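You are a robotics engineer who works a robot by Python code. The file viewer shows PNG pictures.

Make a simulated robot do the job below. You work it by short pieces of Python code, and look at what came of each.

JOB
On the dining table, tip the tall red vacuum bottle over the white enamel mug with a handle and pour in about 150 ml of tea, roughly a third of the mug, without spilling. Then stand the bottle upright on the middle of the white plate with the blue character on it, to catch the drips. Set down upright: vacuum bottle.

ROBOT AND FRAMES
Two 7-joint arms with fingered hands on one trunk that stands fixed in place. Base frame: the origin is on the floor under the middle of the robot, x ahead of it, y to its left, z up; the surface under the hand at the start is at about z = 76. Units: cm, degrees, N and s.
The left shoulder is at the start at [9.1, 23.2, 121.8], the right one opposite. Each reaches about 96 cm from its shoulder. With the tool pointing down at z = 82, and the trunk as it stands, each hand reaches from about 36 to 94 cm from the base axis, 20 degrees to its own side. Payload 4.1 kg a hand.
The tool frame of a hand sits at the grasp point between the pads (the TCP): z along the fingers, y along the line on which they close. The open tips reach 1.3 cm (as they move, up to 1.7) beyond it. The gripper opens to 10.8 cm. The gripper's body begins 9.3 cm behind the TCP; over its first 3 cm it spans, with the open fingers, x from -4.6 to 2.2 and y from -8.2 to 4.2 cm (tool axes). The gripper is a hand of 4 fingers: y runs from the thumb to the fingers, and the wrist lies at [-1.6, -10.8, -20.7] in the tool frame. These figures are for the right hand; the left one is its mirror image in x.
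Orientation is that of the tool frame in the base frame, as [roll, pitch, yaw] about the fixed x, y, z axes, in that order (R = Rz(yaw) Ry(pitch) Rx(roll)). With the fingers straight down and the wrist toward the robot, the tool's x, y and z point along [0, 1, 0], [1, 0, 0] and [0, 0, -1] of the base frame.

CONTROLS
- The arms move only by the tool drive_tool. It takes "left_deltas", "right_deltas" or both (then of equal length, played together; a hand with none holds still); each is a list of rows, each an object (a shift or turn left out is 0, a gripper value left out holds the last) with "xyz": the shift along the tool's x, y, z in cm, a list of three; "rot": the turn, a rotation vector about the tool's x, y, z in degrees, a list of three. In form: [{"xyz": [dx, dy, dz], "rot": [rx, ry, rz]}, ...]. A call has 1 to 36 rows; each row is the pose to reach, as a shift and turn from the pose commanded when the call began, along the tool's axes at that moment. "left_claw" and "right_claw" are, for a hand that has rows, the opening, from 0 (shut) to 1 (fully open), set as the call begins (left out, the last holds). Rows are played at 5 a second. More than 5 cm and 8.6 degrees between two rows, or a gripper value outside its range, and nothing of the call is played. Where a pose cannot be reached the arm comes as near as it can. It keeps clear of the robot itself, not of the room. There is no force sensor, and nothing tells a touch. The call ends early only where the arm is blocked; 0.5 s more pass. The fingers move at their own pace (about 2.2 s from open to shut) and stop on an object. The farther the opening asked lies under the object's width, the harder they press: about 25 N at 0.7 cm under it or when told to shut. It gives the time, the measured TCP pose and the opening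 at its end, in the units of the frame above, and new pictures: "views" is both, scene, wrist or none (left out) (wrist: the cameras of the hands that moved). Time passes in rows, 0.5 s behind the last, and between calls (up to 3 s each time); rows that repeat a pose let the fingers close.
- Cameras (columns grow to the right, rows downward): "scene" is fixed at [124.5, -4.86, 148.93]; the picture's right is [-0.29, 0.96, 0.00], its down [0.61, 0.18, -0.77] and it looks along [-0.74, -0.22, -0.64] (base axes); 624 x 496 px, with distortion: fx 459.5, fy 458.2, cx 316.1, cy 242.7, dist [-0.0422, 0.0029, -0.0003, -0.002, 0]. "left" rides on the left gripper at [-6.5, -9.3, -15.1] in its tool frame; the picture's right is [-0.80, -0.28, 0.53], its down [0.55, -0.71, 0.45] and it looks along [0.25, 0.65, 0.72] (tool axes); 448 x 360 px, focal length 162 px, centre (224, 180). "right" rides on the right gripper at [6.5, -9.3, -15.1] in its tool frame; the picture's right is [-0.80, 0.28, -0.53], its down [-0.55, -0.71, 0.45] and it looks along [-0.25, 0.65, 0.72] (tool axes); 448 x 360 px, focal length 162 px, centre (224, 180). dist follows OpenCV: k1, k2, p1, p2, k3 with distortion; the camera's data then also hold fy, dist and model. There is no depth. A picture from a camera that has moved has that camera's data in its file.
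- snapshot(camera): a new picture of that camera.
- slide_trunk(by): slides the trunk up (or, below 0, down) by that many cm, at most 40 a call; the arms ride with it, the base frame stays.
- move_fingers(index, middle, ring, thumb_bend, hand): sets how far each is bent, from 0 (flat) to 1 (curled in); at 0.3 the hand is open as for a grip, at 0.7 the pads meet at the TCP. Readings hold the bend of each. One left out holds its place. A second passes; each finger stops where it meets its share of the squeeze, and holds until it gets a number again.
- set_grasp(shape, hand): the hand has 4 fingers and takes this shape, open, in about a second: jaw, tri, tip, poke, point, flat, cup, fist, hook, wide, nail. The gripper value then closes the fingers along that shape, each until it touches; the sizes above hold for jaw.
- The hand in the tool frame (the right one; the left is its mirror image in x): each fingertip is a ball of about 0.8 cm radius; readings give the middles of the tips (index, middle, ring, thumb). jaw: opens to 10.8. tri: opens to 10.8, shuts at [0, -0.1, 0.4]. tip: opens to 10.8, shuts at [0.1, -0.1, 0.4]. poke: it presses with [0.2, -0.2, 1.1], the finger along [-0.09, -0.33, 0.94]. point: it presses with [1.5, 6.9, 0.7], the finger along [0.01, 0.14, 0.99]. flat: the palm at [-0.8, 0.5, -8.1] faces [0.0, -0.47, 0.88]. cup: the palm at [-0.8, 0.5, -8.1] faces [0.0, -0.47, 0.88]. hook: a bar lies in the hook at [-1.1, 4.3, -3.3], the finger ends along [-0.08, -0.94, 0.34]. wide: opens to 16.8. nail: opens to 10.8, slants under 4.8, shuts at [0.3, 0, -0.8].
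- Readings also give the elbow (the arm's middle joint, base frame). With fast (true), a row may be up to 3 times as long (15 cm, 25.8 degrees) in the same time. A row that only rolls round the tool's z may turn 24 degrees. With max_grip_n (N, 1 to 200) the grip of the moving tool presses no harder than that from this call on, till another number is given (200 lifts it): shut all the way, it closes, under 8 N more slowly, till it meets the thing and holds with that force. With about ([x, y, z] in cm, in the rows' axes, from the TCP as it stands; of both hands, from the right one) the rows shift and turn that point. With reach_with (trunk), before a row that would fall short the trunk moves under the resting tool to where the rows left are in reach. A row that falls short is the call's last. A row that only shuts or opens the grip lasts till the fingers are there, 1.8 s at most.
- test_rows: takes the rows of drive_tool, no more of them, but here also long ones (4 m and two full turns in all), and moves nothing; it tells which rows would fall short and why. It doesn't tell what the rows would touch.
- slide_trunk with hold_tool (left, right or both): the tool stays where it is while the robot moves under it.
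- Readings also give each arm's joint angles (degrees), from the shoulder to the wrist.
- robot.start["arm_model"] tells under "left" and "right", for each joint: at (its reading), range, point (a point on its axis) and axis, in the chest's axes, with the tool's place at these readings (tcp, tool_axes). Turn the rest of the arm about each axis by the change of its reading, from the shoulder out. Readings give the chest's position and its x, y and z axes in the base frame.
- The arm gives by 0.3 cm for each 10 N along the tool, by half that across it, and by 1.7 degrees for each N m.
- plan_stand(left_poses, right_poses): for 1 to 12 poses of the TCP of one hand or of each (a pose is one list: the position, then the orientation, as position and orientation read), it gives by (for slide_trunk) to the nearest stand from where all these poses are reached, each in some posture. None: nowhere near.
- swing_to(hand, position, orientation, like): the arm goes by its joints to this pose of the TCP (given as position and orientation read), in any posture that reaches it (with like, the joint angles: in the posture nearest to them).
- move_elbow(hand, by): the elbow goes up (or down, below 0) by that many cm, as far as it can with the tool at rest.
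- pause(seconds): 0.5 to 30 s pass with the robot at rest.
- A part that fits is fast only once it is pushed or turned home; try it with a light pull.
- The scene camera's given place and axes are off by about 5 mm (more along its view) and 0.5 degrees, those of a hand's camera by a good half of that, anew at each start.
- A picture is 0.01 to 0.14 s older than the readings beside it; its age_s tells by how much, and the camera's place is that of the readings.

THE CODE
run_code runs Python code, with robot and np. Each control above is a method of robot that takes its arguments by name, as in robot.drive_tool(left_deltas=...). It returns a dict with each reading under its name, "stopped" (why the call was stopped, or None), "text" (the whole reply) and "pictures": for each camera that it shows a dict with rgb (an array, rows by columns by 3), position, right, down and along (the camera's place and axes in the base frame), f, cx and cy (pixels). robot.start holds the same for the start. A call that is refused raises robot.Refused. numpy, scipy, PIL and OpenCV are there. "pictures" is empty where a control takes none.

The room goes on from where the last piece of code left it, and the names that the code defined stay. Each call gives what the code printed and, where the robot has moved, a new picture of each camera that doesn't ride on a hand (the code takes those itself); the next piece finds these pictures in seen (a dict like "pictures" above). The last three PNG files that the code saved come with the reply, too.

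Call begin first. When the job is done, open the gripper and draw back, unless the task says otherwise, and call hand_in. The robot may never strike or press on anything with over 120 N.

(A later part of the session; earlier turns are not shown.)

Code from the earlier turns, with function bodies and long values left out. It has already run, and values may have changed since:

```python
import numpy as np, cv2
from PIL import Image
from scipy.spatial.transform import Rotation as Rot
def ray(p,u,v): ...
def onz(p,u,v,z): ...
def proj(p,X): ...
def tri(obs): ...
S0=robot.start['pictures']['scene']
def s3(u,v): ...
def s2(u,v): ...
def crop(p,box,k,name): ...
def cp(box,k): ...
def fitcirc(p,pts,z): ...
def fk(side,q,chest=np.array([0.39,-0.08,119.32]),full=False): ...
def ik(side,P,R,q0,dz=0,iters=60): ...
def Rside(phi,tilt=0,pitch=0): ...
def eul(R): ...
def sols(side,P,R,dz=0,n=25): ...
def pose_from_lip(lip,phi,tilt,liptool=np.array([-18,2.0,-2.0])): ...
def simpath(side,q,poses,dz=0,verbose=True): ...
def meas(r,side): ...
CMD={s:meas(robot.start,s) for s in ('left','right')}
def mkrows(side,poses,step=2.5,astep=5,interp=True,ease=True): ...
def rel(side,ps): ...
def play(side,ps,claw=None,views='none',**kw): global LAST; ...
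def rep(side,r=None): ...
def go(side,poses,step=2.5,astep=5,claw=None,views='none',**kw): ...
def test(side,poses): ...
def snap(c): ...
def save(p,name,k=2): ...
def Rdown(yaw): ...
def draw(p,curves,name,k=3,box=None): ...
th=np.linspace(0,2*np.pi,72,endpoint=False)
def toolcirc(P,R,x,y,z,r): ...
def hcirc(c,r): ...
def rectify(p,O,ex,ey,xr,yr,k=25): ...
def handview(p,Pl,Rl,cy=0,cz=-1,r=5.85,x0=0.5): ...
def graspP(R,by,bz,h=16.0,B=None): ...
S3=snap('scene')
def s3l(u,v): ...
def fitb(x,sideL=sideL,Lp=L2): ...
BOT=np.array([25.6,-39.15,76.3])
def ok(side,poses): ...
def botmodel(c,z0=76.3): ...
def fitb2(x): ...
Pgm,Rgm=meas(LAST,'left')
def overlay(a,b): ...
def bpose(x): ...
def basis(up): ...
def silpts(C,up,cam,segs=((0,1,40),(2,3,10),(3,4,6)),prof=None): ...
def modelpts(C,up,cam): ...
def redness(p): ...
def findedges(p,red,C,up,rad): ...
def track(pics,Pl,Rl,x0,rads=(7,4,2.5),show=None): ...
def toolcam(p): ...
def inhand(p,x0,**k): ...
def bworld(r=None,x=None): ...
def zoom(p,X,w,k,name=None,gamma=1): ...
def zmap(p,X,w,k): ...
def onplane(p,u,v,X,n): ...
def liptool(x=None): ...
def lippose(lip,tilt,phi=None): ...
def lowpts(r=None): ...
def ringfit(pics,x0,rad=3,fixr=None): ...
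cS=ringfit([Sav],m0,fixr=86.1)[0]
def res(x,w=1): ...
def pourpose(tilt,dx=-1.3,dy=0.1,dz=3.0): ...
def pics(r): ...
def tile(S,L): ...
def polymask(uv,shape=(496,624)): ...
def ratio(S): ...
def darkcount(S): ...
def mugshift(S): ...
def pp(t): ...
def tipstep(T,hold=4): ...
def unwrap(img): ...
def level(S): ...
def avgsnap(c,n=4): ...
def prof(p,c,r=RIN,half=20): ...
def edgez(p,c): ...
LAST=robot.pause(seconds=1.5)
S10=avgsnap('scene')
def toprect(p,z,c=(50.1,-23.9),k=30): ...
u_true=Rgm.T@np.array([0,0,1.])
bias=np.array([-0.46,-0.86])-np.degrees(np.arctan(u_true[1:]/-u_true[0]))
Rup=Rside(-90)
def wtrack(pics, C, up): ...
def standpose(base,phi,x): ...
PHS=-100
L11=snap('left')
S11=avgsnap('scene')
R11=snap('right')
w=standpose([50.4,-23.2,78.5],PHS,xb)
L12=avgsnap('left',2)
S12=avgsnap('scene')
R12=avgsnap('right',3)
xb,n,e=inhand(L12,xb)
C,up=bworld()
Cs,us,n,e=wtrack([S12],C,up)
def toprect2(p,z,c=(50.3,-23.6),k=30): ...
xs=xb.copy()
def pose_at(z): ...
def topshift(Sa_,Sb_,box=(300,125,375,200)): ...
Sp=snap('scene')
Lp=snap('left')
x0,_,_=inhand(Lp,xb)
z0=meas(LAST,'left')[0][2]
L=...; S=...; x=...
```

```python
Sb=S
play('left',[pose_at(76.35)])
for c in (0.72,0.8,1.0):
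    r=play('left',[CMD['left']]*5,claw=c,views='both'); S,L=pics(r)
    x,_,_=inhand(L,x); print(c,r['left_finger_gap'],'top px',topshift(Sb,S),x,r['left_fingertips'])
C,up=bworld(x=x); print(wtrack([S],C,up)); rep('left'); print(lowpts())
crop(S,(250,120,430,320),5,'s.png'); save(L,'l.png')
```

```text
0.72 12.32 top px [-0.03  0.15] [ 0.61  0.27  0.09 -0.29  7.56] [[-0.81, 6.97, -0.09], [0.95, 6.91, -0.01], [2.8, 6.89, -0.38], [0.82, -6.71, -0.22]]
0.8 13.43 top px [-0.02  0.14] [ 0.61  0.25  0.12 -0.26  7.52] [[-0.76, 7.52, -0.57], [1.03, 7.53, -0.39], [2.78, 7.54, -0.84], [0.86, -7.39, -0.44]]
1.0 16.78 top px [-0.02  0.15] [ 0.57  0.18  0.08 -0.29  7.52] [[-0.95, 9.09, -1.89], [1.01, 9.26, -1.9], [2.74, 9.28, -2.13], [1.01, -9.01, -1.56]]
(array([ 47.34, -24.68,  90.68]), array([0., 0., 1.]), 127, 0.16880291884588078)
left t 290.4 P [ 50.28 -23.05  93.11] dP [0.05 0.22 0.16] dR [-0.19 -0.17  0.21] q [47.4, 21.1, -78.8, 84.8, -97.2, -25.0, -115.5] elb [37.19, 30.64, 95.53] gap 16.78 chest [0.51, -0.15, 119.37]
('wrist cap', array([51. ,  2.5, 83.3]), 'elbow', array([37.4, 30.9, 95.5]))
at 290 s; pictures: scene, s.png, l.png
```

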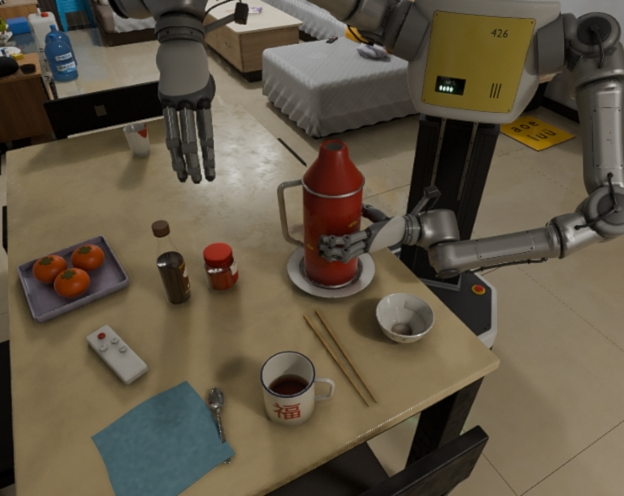

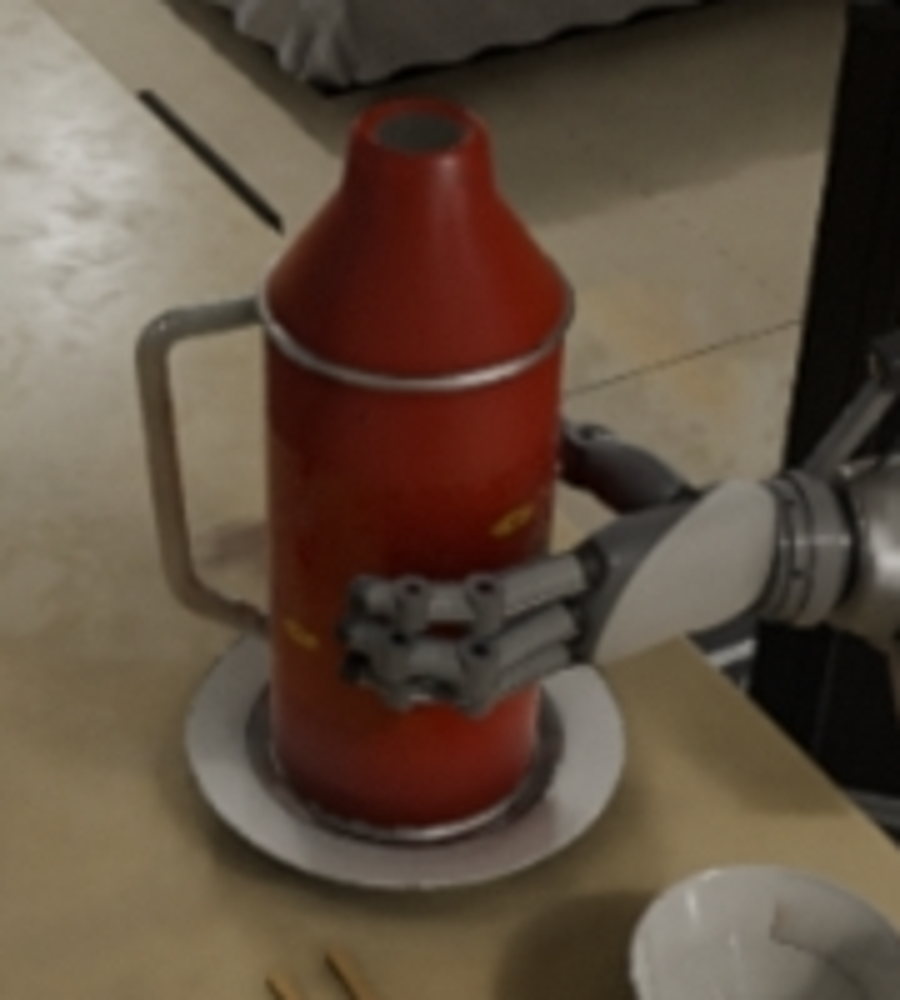

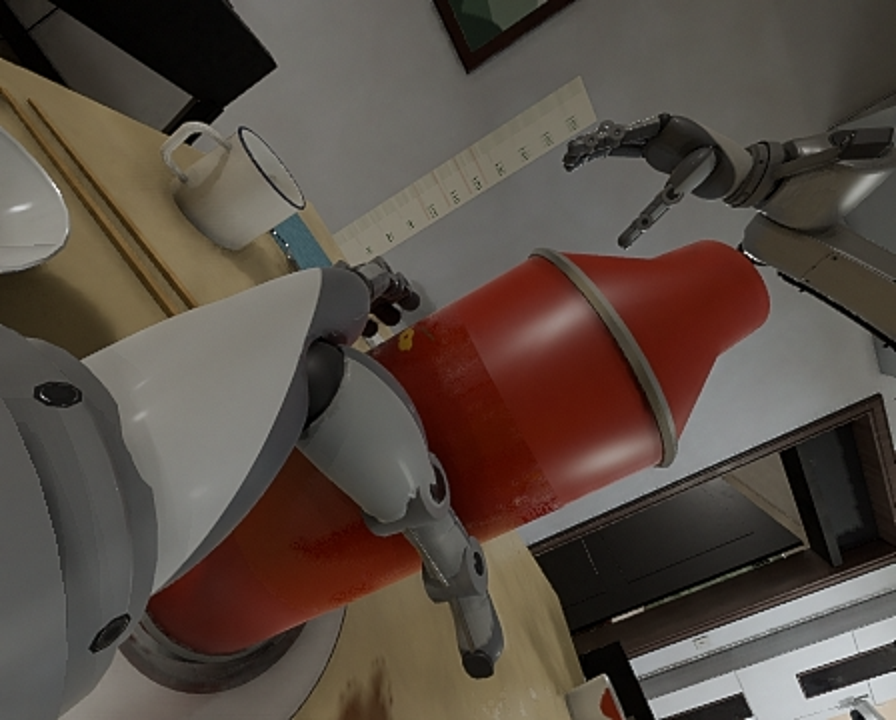

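```python
P,R=CMD['left']; Rh=Rside(PHS)
wp=[(P-Rh[:,2]*3-Rh[:,1]*0.8+[0,0,0.7],R),(P-Rh[:,2]*10-Rh[:,1]*1.5+[0,0,4],R),(P-Rh[:,2]*22-Rh[:,1]*3+[0,0,13],R)]
assert ok('left',wp)
go('left',wp[:1],step=0.6); go('left',wp[1:],step=1.5); print(lowpts())
LAST=robot.pause(seconds=4)
SF=avgsnap('scene'); LF=snap('left'); RF=avgsnap('right',3)
print('top px',topshift(Sb,SF),'bottle',wtrack([SF],C,up)[1],'mug shift',mugshift(SF),'tea edge',edgez(SF,cS))
save(SF,'s.png',3); save(LF,'l.png')
Image.fromarray(overlay(S0,SF)).resize((1248,992),Image.BICUBIC).save('o.png')
```

```text
left t 292.2 P [ 49.84 -20.06  93.7 ] dP [-0.13  0.12  0.05] dR [-0.17 -0.06  0.31] q [46.6, 25.7, -78.4, 89.5, -97.1, -24.7, -115.4] elb [36.85, 34.09, 96.05] gap 16.79 chest [0.51, -0.13, 119.37]
left t 297.4 P [ 50.97  -0.85 105.82] dP [-0.13  0.24 -0.13] dR [-0.19 -0.17  0.21] q [55.6, 60.0, -78.3, 112.9, -100.6, -24.9, -94.7] elb [34.11, 51.43, 111.37] gap 16.79 chest [0.4, -0.08, 119.21]
('wrist cap', array([52.6, 25.7, 99.6]), 'elbow', array([ 34.1,  51.4, 111.4]))
top px [-0.05  0.15] bottle [0. 0. 1.] mug shift 0.013546350654582904 tea edge 79.9563769789446
at 301 s; pictures: scene, s.png, l.png, o.png
```

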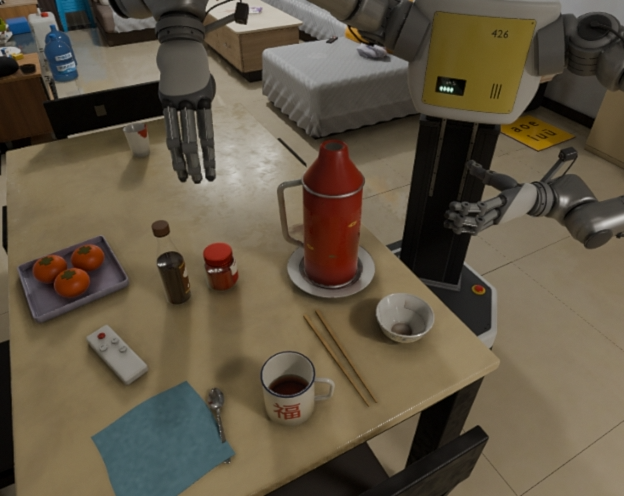

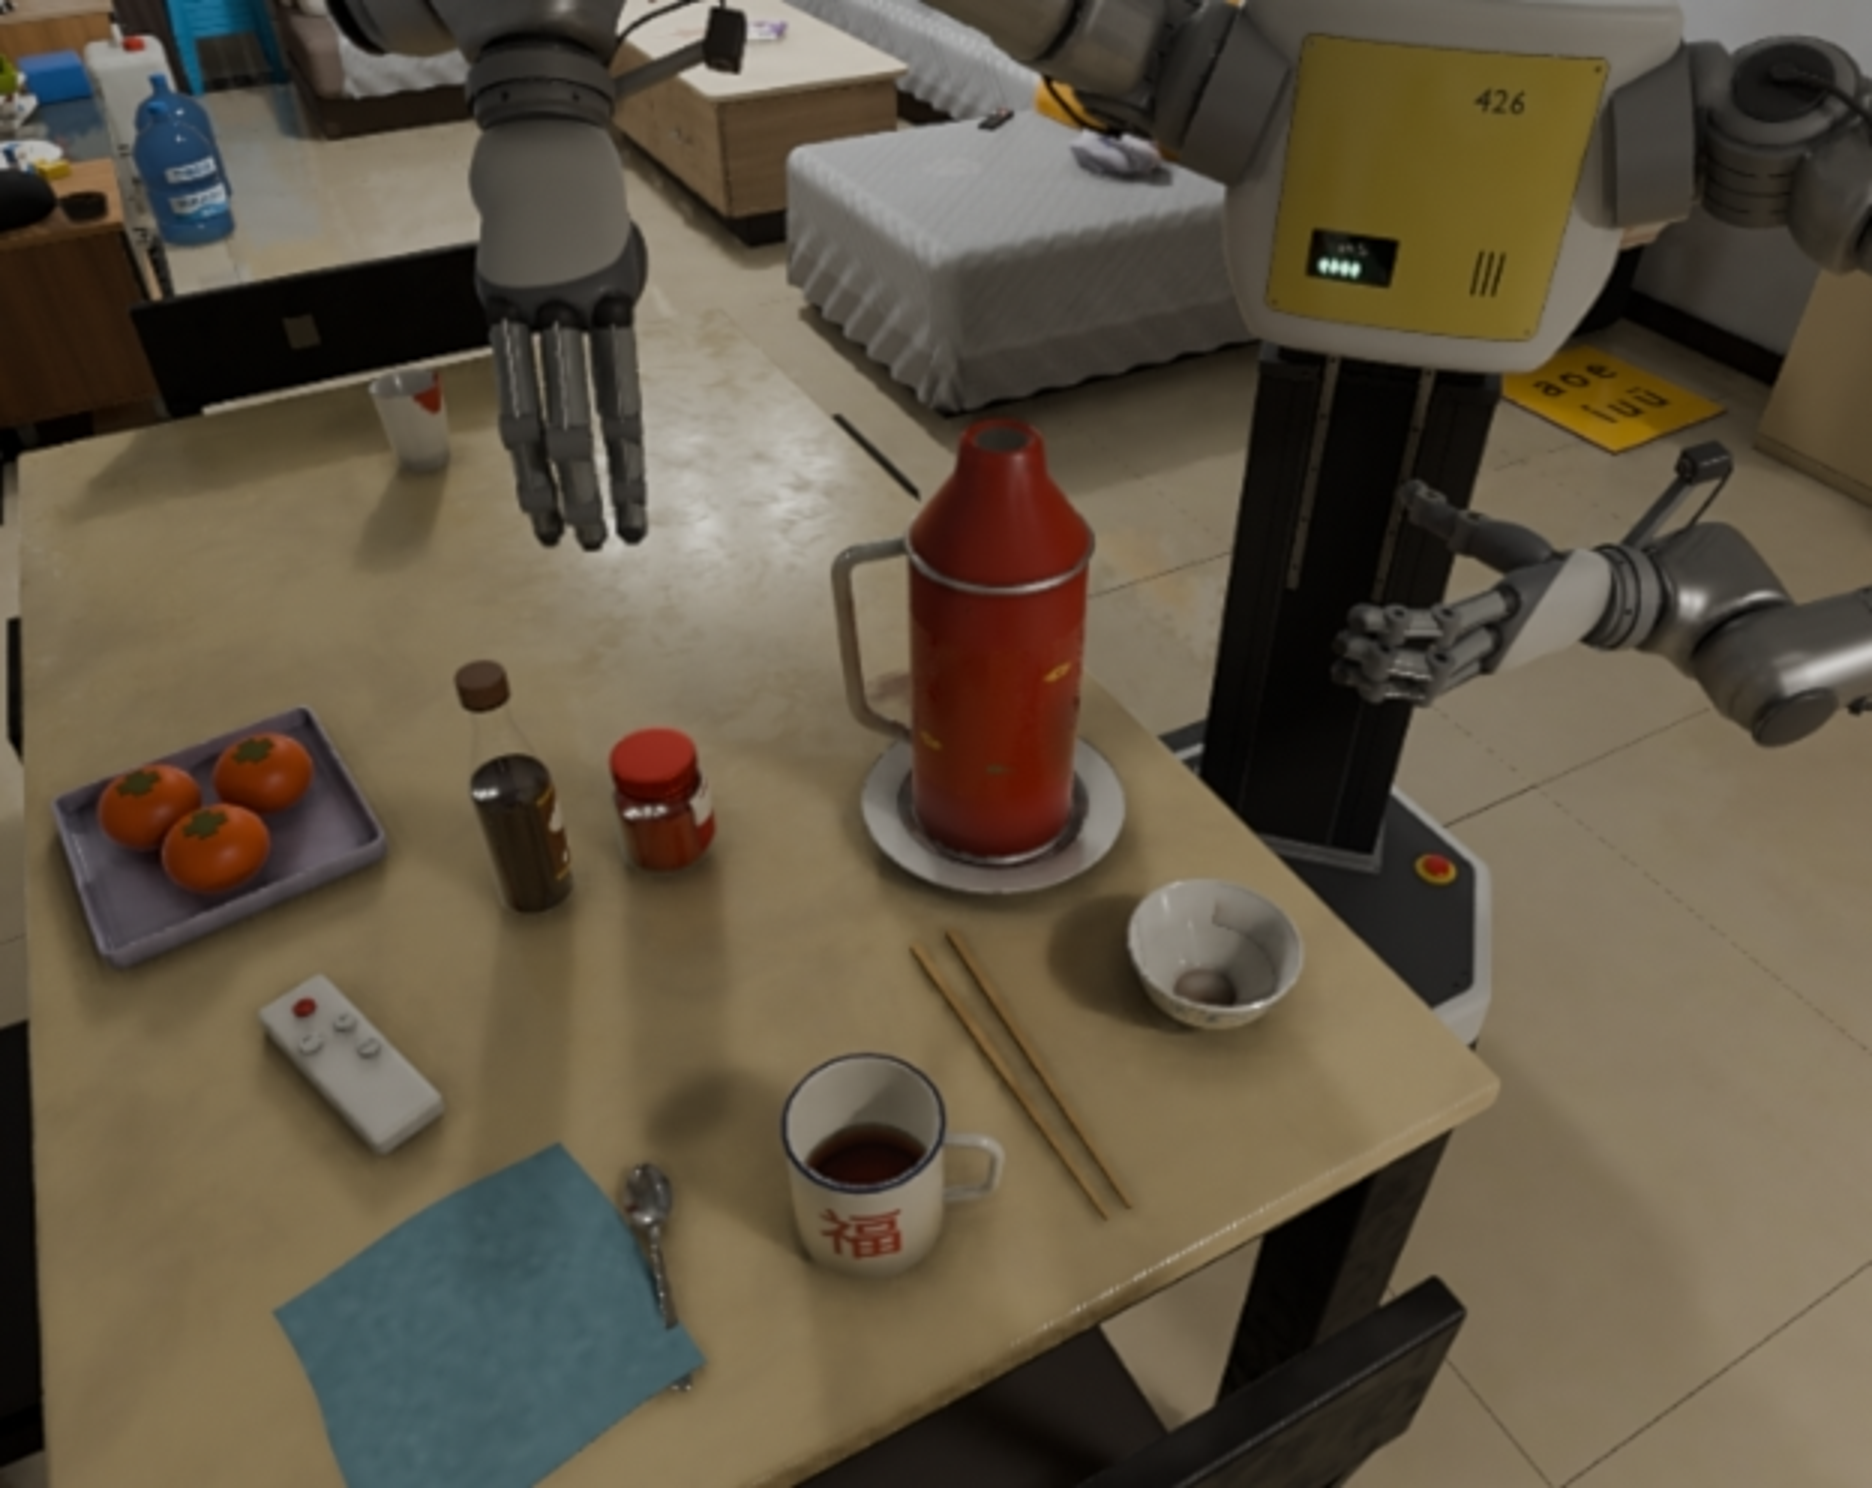

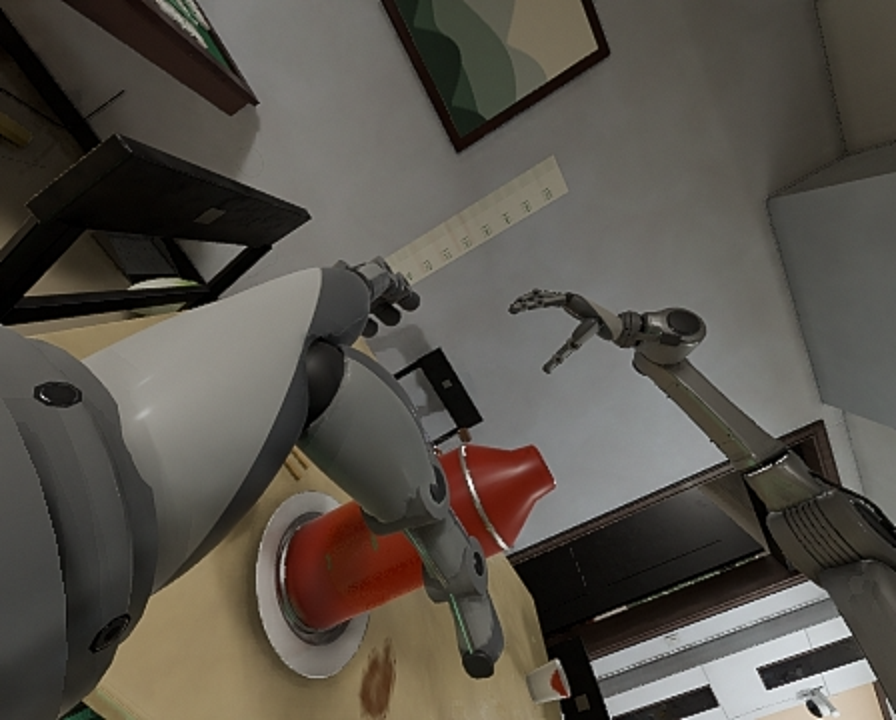

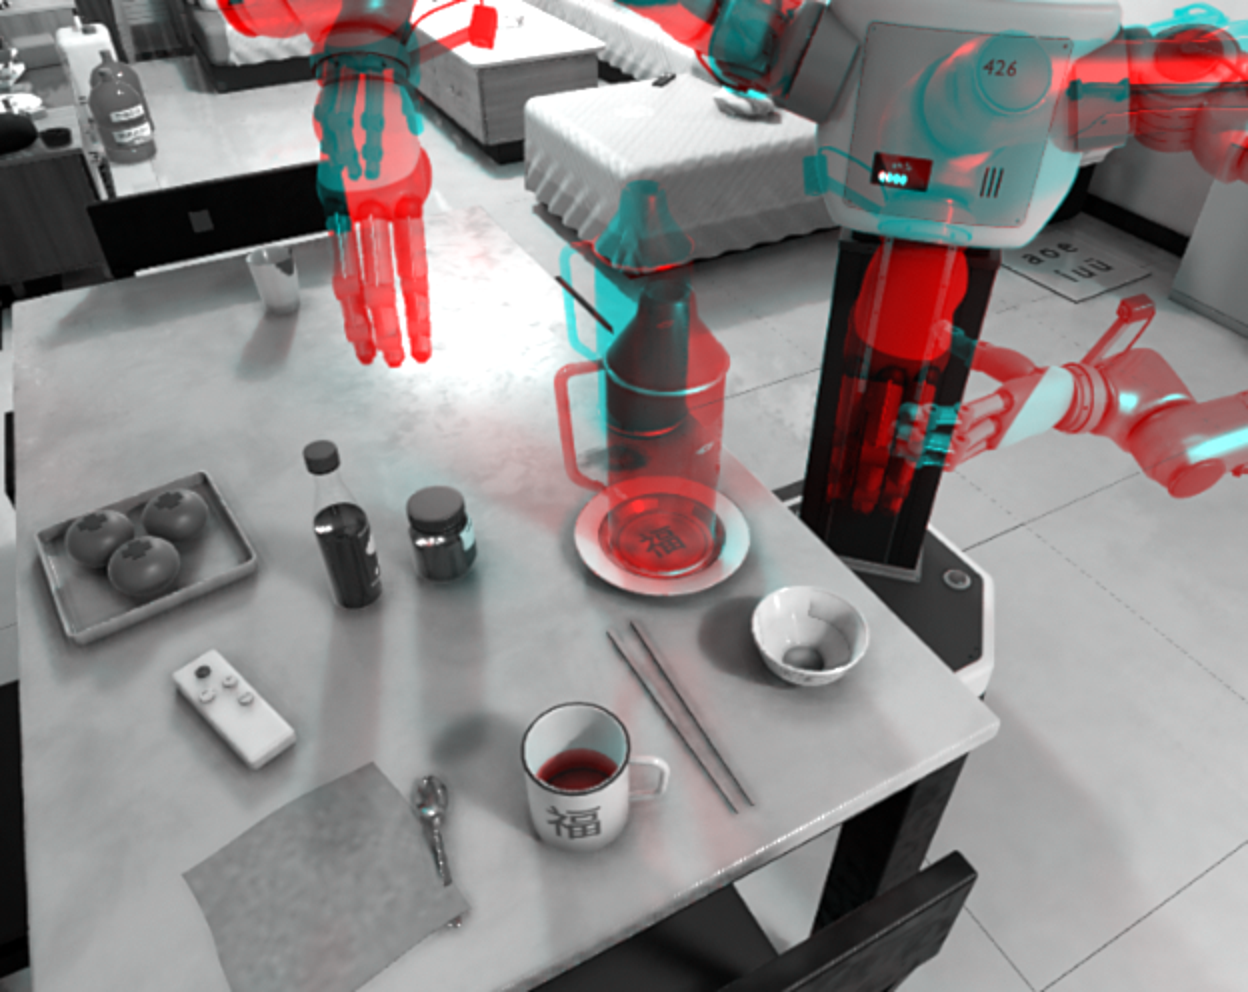

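Request:
hand_in()

```text
Handed in.
```

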